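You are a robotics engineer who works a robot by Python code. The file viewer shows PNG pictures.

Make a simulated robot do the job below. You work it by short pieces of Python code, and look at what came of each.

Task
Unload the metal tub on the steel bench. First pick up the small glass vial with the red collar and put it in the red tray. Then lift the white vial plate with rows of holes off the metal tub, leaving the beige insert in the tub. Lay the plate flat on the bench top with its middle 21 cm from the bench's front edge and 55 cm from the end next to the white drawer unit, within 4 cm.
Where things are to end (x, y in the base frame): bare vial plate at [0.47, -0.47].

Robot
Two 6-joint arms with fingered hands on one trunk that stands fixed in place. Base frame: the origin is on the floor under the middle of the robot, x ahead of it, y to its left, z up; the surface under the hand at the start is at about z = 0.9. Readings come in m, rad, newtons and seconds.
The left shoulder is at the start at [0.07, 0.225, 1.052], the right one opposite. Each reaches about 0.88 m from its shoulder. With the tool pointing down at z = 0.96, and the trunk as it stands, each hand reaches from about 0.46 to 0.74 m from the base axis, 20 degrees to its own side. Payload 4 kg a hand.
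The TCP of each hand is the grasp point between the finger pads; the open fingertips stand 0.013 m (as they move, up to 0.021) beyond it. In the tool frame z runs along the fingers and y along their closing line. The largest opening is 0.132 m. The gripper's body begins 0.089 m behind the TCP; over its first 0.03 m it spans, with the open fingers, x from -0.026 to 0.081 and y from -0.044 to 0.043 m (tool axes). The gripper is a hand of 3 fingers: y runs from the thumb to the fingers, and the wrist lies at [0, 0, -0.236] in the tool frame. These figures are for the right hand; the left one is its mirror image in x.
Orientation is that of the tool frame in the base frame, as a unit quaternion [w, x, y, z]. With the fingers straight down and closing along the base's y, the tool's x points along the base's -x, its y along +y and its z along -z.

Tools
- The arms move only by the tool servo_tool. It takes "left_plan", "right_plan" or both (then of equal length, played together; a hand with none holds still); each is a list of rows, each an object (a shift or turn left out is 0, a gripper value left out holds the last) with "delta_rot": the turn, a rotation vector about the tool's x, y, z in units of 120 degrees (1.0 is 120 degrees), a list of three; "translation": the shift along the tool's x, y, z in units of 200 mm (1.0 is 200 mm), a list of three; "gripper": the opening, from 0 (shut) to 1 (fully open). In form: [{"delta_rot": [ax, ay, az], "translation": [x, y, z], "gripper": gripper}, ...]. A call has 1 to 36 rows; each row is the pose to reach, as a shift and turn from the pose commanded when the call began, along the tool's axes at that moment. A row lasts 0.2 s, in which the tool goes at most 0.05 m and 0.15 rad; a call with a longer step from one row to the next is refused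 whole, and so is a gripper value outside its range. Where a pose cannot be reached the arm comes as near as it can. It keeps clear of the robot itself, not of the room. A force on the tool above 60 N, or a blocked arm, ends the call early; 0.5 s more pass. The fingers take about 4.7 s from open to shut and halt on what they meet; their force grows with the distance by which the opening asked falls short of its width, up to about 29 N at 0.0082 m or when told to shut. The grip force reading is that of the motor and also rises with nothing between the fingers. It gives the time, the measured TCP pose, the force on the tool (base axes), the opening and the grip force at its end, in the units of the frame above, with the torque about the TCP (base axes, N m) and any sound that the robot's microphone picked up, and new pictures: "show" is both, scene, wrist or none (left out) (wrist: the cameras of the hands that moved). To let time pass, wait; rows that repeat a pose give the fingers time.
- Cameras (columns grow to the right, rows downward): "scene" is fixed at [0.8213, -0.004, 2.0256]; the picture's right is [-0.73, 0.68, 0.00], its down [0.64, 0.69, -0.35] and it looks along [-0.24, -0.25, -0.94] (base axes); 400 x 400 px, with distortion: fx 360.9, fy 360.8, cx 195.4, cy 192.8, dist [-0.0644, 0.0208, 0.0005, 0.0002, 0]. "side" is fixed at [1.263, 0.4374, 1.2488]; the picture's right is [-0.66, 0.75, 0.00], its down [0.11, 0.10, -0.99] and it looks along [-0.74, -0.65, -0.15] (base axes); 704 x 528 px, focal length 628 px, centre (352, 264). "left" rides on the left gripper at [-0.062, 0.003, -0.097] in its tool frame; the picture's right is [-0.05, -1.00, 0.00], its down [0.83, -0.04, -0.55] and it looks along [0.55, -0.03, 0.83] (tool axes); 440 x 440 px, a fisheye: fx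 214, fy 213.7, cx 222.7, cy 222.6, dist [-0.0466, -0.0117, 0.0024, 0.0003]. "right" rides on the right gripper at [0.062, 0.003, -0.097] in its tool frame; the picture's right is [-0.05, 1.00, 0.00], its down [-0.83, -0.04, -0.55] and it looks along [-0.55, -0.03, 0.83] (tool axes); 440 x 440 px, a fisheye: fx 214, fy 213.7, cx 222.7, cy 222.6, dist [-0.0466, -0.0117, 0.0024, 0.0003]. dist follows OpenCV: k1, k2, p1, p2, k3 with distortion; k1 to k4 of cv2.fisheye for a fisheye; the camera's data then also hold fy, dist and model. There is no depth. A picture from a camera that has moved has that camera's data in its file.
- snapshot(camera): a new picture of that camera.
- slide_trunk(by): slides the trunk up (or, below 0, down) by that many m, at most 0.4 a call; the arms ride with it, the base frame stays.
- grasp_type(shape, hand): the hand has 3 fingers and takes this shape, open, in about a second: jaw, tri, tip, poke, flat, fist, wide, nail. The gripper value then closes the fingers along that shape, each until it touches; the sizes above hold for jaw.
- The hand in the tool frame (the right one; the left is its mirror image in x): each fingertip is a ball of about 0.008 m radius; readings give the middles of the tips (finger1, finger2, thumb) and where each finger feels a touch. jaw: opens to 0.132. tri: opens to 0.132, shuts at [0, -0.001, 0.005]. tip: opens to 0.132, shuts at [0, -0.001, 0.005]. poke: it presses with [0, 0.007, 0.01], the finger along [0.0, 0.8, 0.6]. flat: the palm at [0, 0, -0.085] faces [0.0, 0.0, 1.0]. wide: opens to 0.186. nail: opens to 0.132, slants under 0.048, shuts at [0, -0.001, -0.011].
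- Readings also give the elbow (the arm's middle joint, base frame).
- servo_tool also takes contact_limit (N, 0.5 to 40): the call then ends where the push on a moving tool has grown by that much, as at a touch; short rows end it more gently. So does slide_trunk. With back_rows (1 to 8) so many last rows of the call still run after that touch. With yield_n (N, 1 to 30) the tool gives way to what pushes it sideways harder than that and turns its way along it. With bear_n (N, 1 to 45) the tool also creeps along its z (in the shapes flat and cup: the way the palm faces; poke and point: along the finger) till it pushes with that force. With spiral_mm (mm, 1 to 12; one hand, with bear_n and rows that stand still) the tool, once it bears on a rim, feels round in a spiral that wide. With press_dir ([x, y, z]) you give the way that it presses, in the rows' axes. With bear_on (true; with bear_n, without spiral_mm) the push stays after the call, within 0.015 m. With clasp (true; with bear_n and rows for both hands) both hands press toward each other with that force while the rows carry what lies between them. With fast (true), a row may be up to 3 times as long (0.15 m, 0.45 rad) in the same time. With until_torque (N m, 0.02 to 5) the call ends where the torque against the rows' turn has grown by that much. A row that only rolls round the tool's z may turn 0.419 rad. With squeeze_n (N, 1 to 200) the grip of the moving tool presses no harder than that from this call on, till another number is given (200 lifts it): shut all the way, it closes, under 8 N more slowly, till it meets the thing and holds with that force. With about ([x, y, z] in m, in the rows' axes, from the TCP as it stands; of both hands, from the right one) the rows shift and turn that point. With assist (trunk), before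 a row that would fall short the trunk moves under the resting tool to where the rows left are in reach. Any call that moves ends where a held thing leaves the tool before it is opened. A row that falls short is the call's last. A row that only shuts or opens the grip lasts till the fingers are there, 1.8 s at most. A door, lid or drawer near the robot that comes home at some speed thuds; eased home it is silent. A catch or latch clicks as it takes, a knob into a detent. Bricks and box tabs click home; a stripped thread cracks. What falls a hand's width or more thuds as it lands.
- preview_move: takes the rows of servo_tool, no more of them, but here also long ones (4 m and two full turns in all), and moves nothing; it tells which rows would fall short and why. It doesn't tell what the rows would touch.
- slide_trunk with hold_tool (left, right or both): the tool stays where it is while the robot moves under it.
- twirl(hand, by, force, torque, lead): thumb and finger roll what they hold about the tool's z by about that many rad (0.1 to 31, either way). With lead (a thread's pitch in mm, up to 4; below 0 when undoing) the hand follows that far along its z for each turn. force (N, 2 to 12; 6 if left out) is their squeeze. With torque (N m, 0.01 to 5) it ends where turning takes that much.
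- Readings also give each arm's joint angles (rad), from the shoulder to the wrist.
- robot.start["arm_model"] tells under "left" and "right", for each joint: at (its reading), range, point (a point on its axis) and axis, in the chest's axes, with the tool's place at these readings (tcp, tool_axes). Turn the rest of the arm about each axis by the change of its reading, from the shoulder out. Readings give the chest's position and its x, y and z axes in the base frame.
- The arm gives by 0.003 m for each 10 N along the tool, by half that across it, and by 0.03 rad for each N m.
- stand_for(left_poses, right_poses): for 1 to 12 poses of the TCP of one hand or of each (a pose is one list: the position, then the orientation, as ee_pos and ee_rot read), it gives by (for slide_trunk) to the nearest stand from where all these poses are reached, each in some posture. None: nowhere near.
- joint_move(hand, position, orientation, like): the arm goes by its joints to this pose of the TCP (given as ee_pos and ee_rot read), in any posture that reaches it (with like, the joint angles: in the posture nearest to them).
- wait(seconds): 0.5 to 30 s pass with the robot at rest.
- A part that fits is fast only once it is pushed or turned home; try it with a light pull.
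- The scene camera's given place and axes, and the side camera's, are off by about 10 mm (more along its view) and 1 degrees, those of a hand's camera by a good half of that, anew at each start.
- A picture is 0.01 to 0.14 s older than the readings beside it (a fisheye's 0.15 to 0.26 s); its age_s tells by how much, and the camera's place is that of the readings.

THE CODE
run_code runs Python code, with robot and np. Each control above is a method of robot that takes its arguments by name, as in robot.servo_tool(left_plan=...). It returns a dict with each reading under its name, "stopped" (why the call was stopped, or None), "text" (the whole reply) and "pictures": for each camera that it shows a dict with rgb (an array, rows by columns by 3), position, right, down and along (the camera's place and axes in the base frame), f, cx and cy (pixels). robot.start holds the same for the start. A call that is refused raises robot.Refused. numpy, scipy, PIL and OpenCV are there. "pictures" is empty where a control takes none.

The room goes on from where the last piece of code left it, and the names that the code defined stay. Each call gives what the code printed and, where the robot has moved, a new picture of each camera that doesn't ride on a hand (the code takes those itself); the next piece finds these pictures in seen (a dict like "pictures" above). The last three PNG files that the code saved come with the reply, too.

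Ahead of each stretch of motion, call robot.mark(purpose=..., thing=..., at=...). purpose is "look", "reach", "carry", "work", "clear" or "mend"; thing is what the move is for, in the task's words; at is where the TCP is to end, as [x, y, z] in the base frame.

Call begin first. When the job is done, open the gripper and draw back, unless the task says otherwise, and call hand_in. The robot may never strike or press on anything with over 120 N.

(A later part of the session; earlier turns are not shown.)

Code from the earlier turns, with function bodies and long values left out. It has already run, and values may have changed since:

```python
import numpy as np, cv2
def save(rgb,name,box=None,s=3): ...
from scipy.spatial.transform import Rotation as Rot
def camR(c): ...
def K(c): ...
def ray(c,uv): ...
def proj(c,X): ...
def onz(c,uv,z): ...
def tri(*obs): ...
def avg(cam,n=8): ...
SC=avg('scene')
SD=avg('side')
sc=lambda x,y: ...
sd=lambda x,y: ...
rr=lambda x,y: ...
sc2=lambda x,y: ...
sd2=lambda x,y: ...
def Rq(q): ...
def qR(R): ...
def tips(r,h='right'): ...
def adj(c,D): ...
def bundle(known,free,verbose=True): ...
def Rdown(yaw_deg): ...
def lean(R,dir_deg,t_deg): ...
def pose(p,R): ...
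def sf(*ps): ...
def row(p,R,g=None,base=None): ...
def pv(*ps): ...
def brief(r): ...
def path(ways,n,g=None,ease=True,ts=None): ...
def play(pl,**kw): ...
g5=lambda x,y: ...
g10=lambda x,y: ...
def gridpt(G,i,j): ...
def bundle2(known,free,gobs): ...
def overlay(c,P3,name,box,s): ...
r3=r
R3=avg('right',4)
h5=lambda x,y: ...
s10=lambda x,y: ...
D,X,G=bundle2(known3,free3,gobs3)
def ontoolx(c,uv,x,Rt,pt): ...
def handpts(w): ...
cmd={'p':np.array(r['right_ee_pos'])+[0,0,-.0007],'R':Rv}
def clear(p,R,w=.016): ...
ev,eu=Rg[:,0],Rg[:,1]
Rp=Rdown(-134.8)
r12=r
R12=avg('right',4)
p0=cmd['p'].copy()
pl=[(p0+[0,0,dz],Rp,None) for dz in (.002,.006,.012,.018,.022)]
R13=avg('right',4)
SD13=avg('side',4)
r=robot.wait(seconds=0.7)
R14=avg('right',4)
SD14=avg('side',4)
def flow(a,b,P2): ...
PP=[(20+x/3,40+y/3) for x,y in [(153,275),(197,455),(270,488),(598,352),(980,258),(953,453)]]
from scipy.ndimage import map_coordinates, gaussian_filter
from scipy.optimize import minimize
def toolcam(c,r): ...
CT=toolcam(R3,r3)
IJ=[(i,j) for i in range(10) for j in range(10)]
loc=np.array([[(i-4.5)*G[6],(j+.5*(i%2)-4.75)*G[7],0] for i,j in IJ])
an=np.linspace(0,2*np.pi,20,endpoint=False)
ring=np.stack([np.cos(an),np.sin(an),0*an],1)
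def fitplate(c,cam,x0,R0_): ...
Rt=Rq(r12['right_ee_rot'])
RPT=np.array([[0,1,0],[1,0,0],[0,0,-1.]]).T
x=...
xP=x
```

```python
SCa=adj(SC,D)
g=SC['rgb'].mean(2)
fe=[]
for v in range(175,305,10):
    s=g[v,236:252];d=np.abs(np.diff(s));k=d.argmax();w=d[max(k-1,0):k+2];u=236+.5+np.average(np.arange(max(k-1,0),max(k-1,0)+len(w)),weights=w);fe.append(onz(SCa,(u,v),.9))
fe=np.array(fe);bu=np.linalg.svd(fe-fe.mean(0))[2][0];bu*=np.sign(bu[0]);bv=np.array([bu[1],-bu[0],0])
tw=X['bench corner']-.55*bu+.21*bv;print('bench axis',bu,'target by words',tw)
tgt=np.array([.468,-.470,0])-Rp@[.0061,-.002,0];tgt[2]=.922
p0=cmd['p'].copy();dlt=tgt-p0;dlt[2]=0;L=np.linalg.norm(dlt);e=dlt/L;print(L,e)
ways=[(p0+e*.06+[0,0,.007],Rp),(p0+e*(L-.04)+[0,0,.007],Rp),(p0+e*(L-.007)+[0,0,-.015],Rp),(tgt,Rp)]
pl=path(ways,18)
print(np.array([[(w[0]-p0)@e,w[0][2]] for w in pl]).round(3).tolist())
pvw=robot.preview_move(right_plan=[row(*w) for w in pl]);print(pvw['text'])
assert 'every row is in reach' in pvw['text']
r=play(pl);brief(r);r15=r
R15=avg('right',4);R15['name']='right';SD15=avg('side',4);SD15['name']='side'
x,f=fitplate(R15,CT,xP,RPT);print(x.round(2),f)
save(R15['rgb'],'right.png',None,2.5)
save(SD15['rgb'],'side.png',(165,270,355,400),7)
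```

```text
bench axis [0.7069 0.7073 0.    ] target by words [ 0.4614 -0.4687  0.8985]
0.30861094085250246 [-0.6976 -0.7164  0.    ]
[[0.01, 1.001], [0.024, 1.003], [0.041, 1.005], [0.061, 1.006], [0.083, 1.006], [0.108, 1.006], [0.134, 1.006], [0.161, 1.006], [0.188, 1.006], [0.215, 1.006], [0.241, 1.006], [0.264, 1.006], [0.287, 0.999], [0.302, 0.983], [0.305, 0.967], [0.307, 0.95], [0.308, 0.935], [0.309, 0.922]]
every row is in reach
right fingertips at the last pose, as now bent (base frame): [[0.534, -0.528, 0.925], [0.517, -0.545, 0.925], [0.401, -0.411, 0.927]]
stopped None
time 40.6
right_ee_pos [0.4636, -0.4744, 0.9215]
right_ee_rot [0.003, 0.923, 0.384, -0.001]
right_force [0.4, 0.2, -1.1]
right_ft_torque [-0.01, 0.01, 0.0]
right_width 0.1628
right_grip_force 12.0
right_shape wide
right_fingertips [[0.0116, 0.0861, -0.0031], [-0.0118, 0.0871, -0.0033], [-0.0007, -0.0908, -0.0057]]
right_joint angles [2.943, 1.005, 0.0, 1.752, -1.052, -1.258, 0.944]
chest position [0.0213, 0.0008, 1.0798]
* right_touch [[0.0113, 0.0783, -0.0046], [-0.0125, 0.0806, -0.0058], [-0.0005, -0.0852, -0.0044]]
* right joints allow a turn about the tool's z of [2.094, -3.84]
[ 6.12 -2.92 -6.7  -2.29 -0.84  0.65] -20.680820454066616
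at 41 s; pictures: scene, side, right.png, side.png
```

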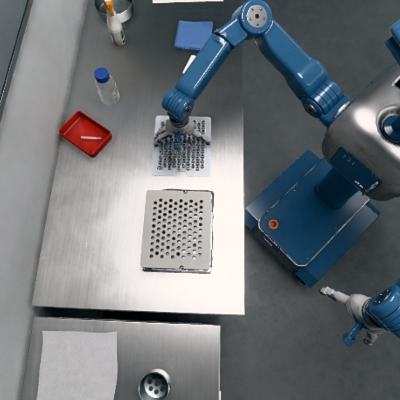

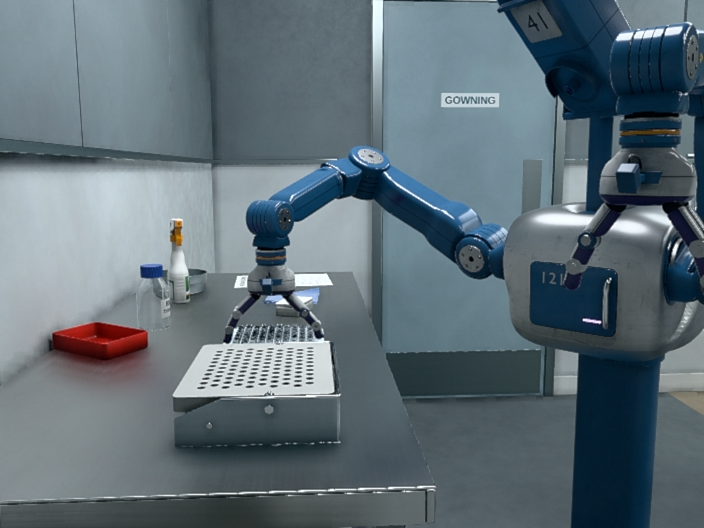

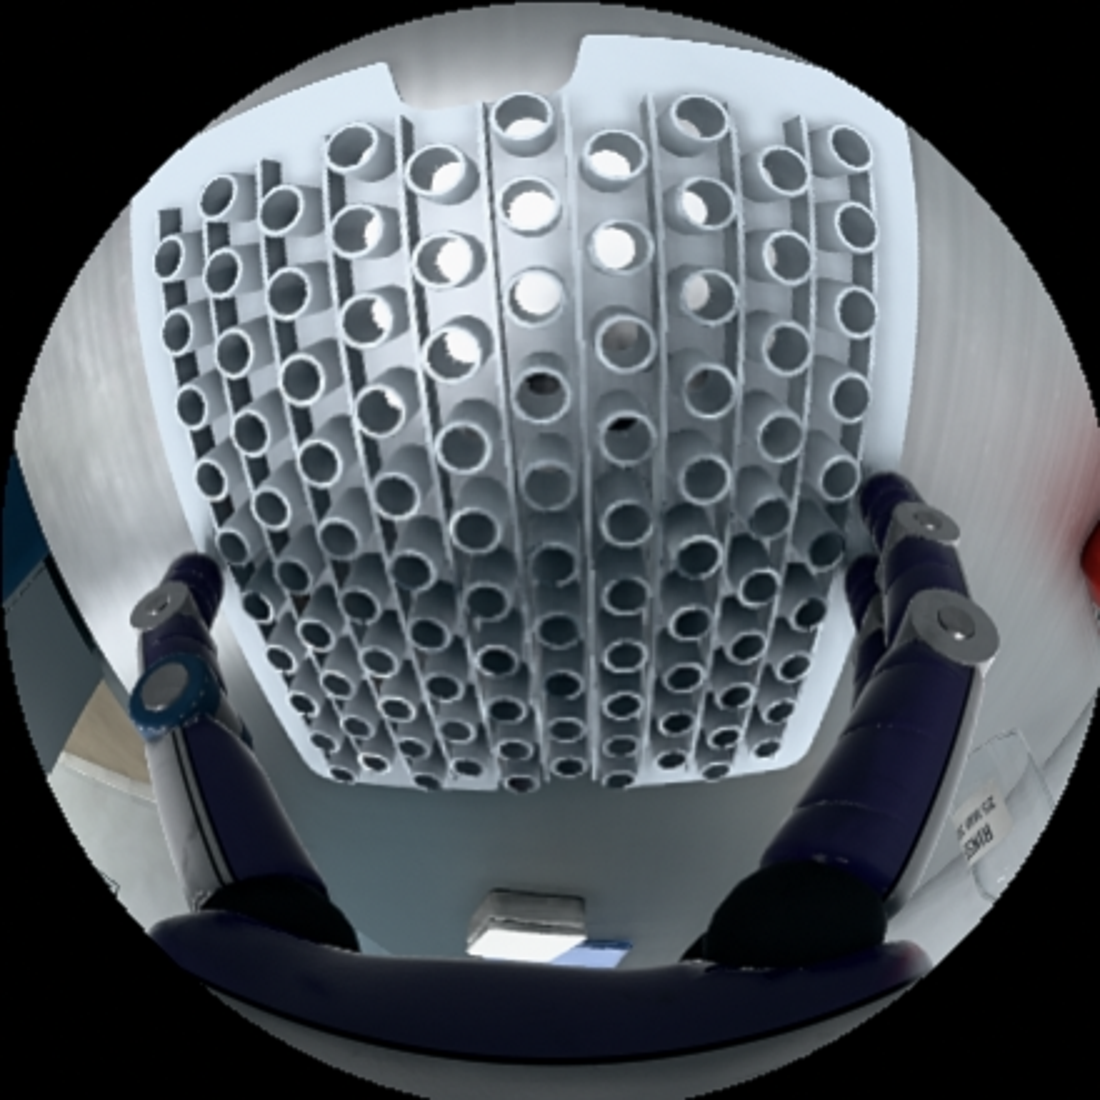

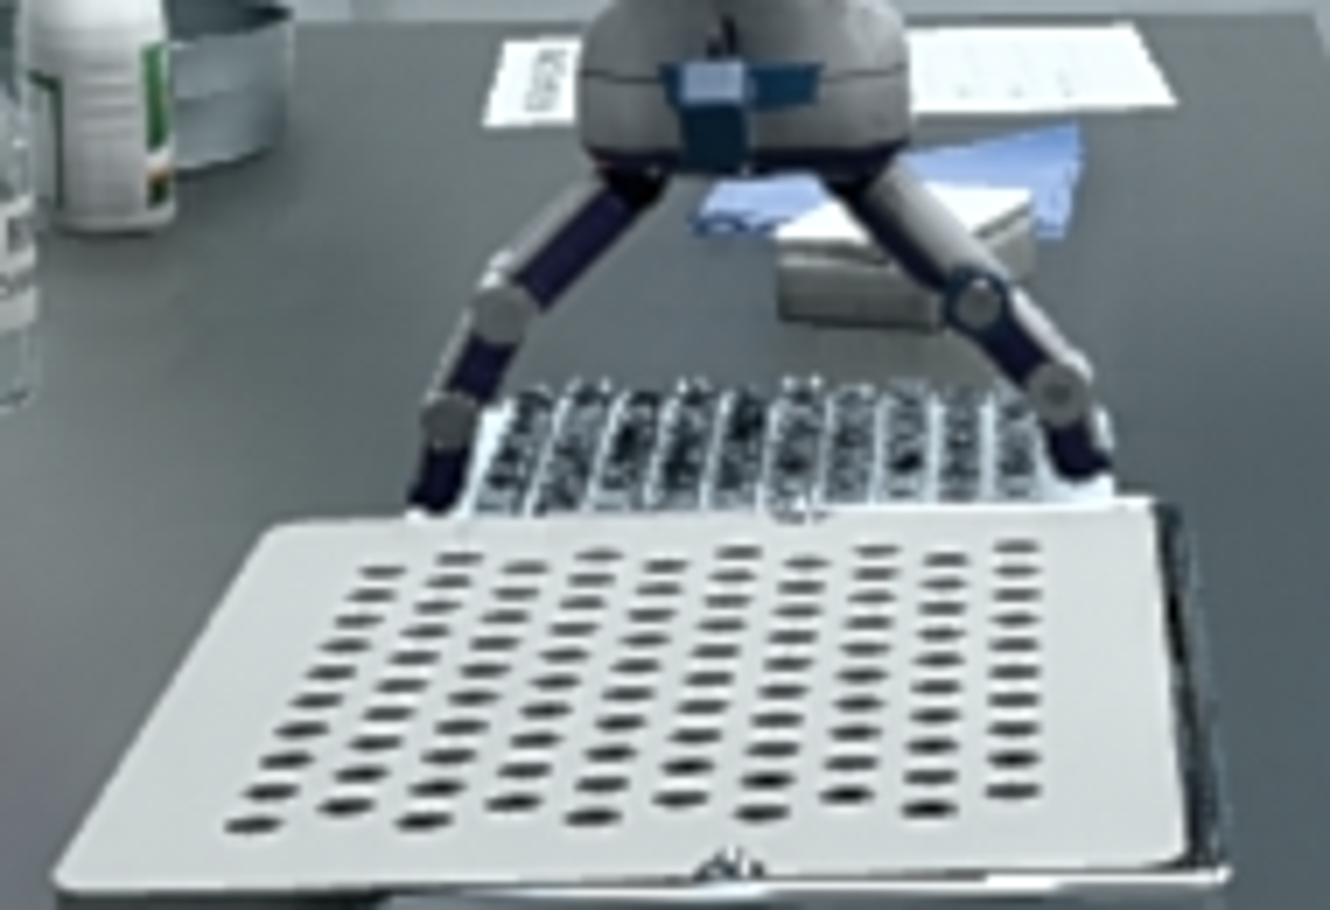

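```python
p0=cmd['p'].copy()
pl=[(np.array([p0[0],p0[1],z]),Rp,None) for z in (.918,.915,.913,.9115,.910,.9085,.907,.9055)]
r=play(pl,contact_limit=3.5);brief(r);r16=r
R16=avg('right',4);R16['name']='right'
x,f=fitplate(R16,CT,x,RPT);print(x.round(2),f)
Rt=Rq(r['right_ee_rot']);print('tube tops middle',np.array(r['right_ee_pos'])+Rt@x[:3]/1000,'normal',(Rt@RPT@Rot.from_rotvec(x[3:]/100).as_matrix())[:,2])
p0=cmd['p'].copy()
for end in ([.464,-.474,1.03],[.49,-.485,1.04],[.51,-.49,1.06]):
    pl=path([(p0+[0,0,.03],Rp),(end,Rp)],8);print(end,robot.preview_move(right_plan=[row(*w) for w in pl])['text'][:250])
```

```text
stopped stopped in row 6 (right hand): the force on the tool changed by as much as was asked; the commanded pose now lies on the row's line, as far along as the tool got
time 42.3
right_ee_pos [0.4644, -0.4753, 0.9134]
right_ee_rot [0.0, 0.923, 0.385, -0.002]
right_force [0.0, -0.5, 1.3]
right_ft_torque [0.07, 0.1, 0.0]
right_width 0.1635
right_grip_force 12.5
right_shape wide
right_fingertips [[0.0116, 0.0861, -0.0031], [-0.0118, 0.0871, -0.0033], [0.0002, -0.0901, -0.0072]]
right_joint angles [2.922, 1.009, 0.0, 1.752, -1.056, -1.243, 0.942]
chest position [0.0212, 0.0008, 1.0798]
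* right_touch [[0.0114, 0.0794, -0.0061], [-0.012, 0.0801, -0.0046], [-0.0004, -0.0847, -0.0049]]
* right joints allow a turn about the tool's z of [2.094, -3.84]
* stopped in row 6 (right hand) the force on the tool changed by as much as was asked; the commanded pose now lies on the row's line, as far along as the tool got
[ 6.14 -2.93 -7.14  0.63 -0.12  0.67] -19.13759222058265
tube tops middle [ 0.4667 -0.4689  0.9205] normal [-0.0016 -0.0021  1.    ]
[0.464, -0.474, 1.03] every row is in reach
right fingertips at the last pose, as now bent (base frame): [[0.532, -0.526, 1.033], [0.516, -0.544, 1.033], [0.399, -0.409, 1.036]]
[0.49, -0.485, 1.04] every row is in reach
right fingertips at the last pose, as now bent (base frame): [[0.558, -0.537, 1.043], [0.542, -0.555, 1.043], [0.425, -0.42, 1.046]]
[0.51, -0.49, 1.06] every row is in reach
right fingertips at the last pose, as now bent (base frame): [[0.578, -0.542, 1.063], [0.562, -0.56, 1.063], [0.444, -0.425, 1.066]]
at 42 s; pictures: scene, side
```

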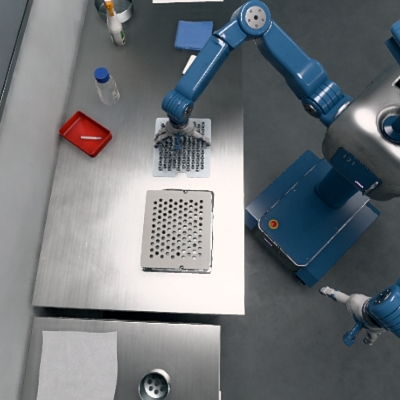

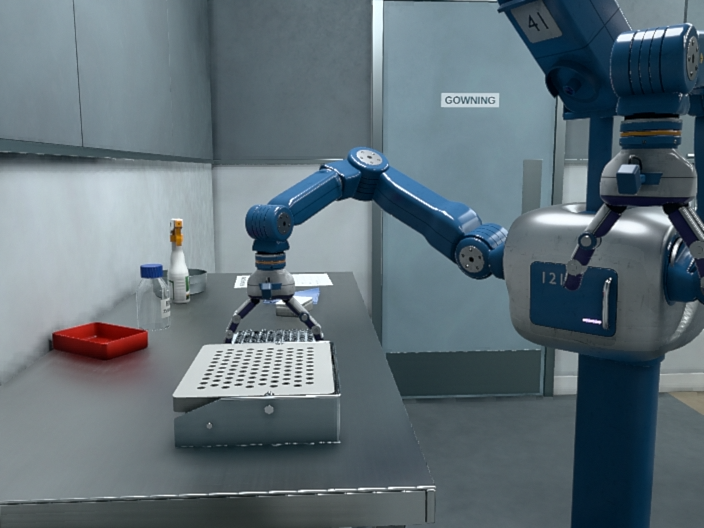

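```python
end=np.array([.49,-.48,1.07])
robot.mark(purpose='clear',thing='white vial plate',at=end.tolist())
p0=cmd['p'].copy()
pl=[(p0,Rp,.97)]+path([(p0+[0,0,.035],Rp),(end,Rp)],8,g=1.0)
pvw=robot.preview_move(right_plan=[row(*w) for w in pl]);print(pvw['text'])
assert 'every row is in reach' in pvw['text']
r=play(pl);brief(r);r17=r
R17=avg('right',4);R17['name']='right';SD17=avg('side',4);SD17['name']='side';SC17=avg('scene',4);SC17['name']='scene'
PC=[np.array([.47,-.47,.903])+a*.1*bv+b*.116*bu for a,b in ((0,0),(1,1),(1,-1),(-1,1),(-1,-1))]
overlay(SC17,PC,'scene.png',(40,0,260,290),4)
overlay(R17,PC,'right.png',(0,0,440,440),2)
save(np.concatenate([c['rgb'][200:460,30:400] for c in (SD,SD17)],0),'side.png',None,2.5)
```

```text
every row is in reach
right fingertips at the last pose, as now bent (base frame): [[0.558, -0.532, 1.073], [0.542, -0.55, 1.073], [0.424, -0.415, 1.076]]
stopped None
time 45.0
right_ee_pos [0.489, -0.4791, 1.0694]
right_ee_rot [-0.001, 0.924, 0.383, 0.002]
right_force [-0.6, -0.2, -0.1]
right_ft_torque [-0.01, -0.02, 0.0]
right_width 0.1858
right_grip_force 0.1
right_shape wide
right_fingertips [[0.0119, 0.1021, -0.0123], [-0.0123, 0.102, -0.012], [0.0001, -0.1024, -0.0159]]
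right_joint angles [2.944, 0.691, 0.0, 1.424, -0.674, -1.464, 0.691]
chest position [0.0214, 0.0007, 1.0798]
* right joints allow a turn about the tool's z of [2.269, -3.665]
at 45 s; pictures: scene, side, scene.png, right.png, side.png
```

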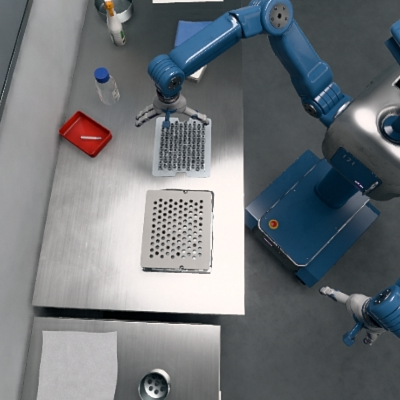

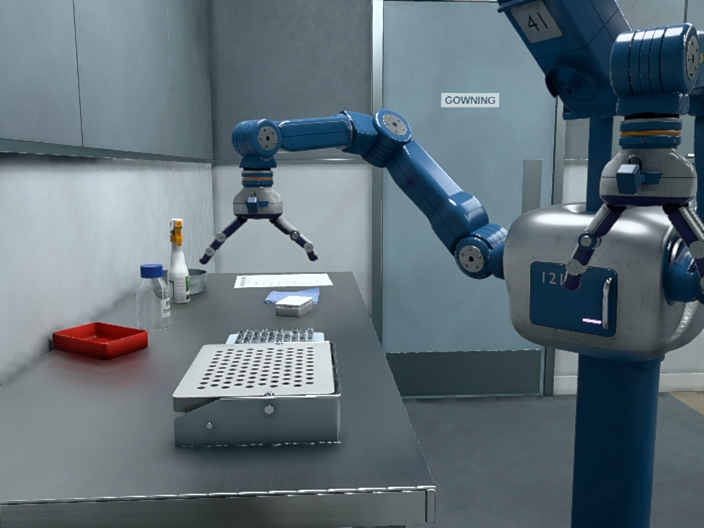

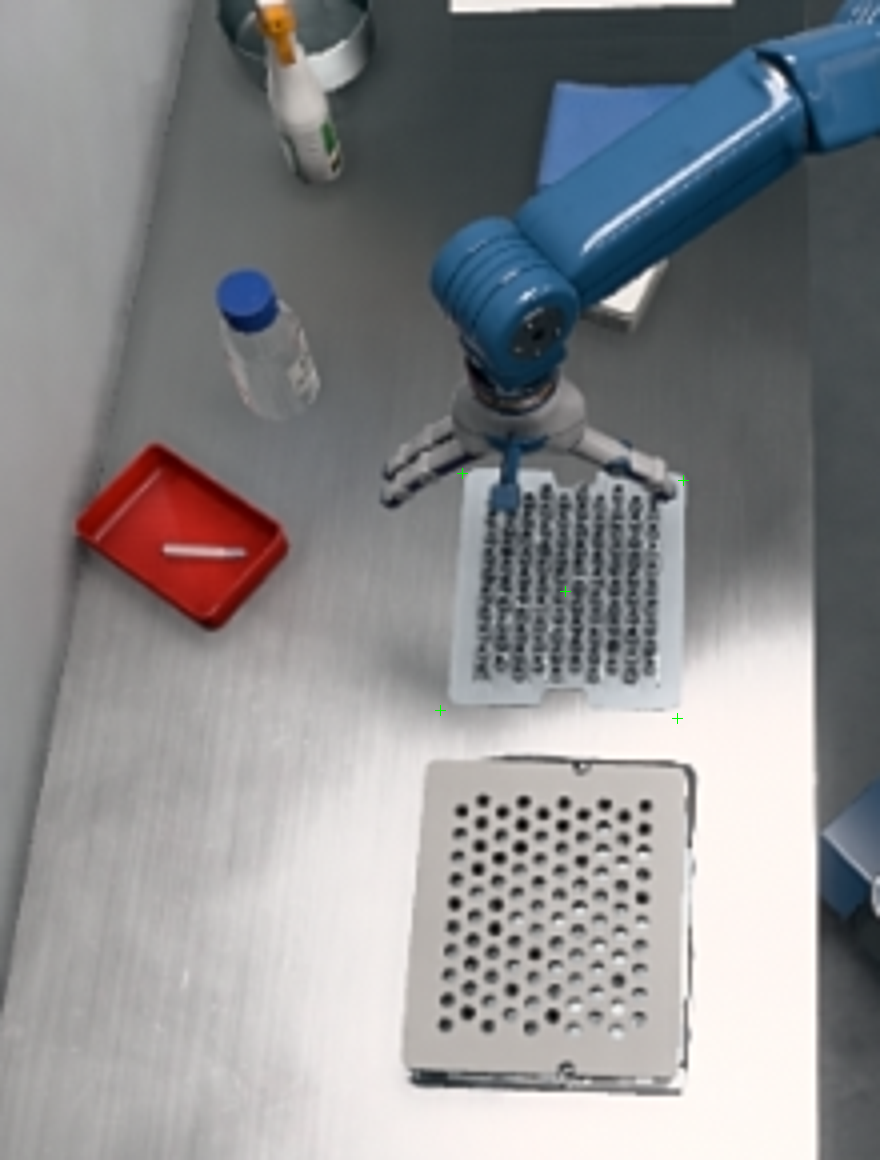

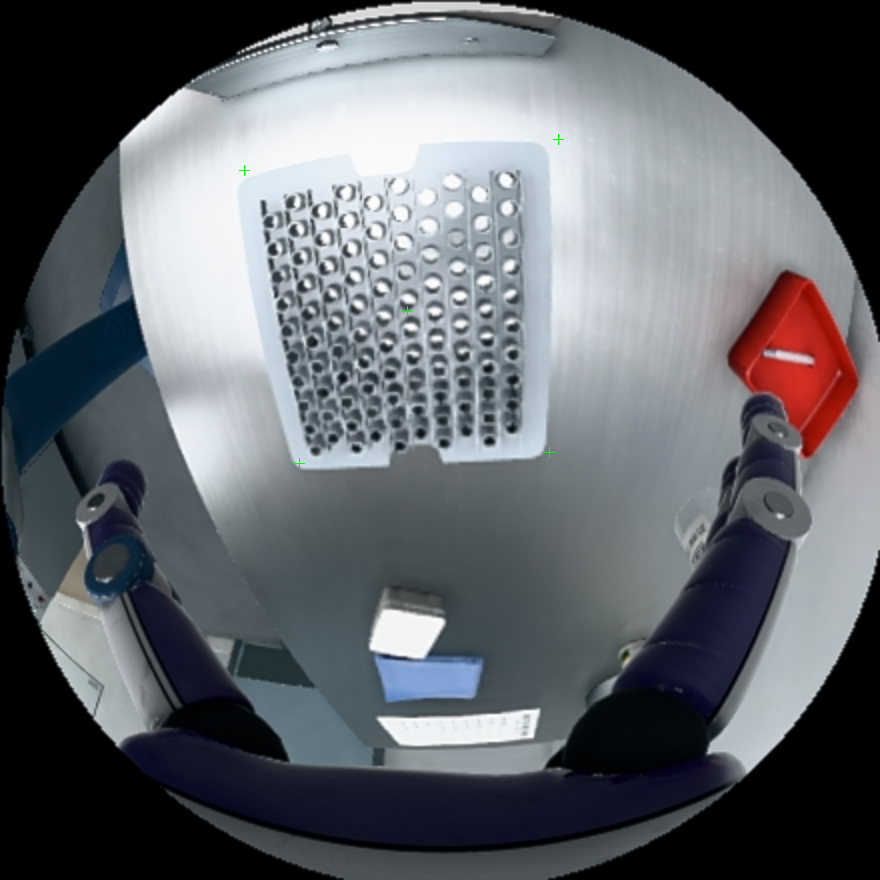

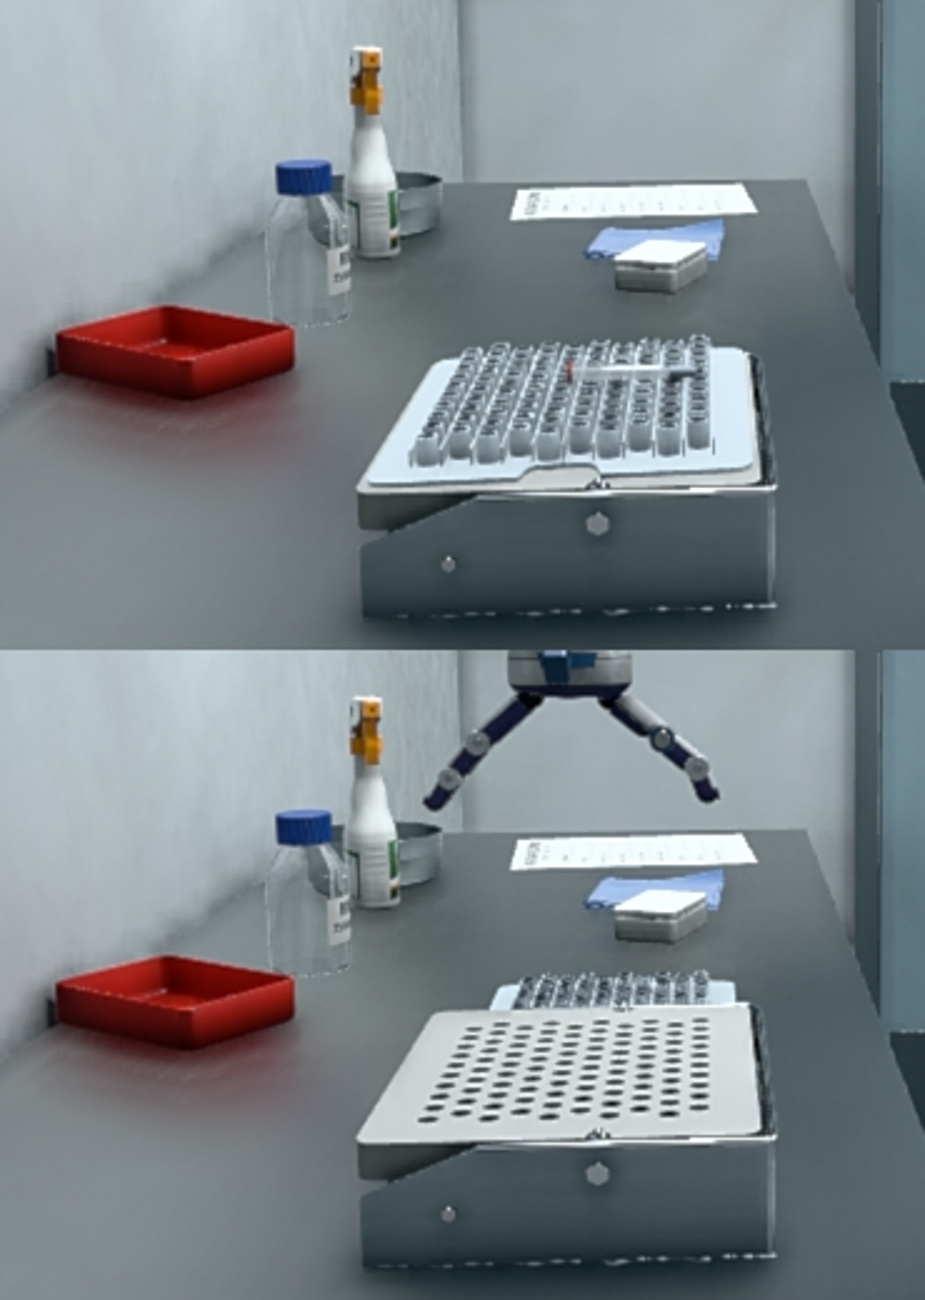

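```python
cs=np.array([onz(adj(SC17,D),(40+x/4-.5,y/4-.5),.903) for x,y in [(466,468),(686,474),(680,710),(448,703)]]);m=cs.mean(0)
print(m,'from front edge',(m-fe.mean(0))@bv,'from end',(X['bench corner']-m)@bu)
```

```text
[ 0.4628 -0.4727  0.903 ] from front edge 0.21364578073704846 from end 0.5518210741896007
at 45 s; pictures: none, as the robot has not moved
```

Request:
hand_in()

```text
Handed in.
```

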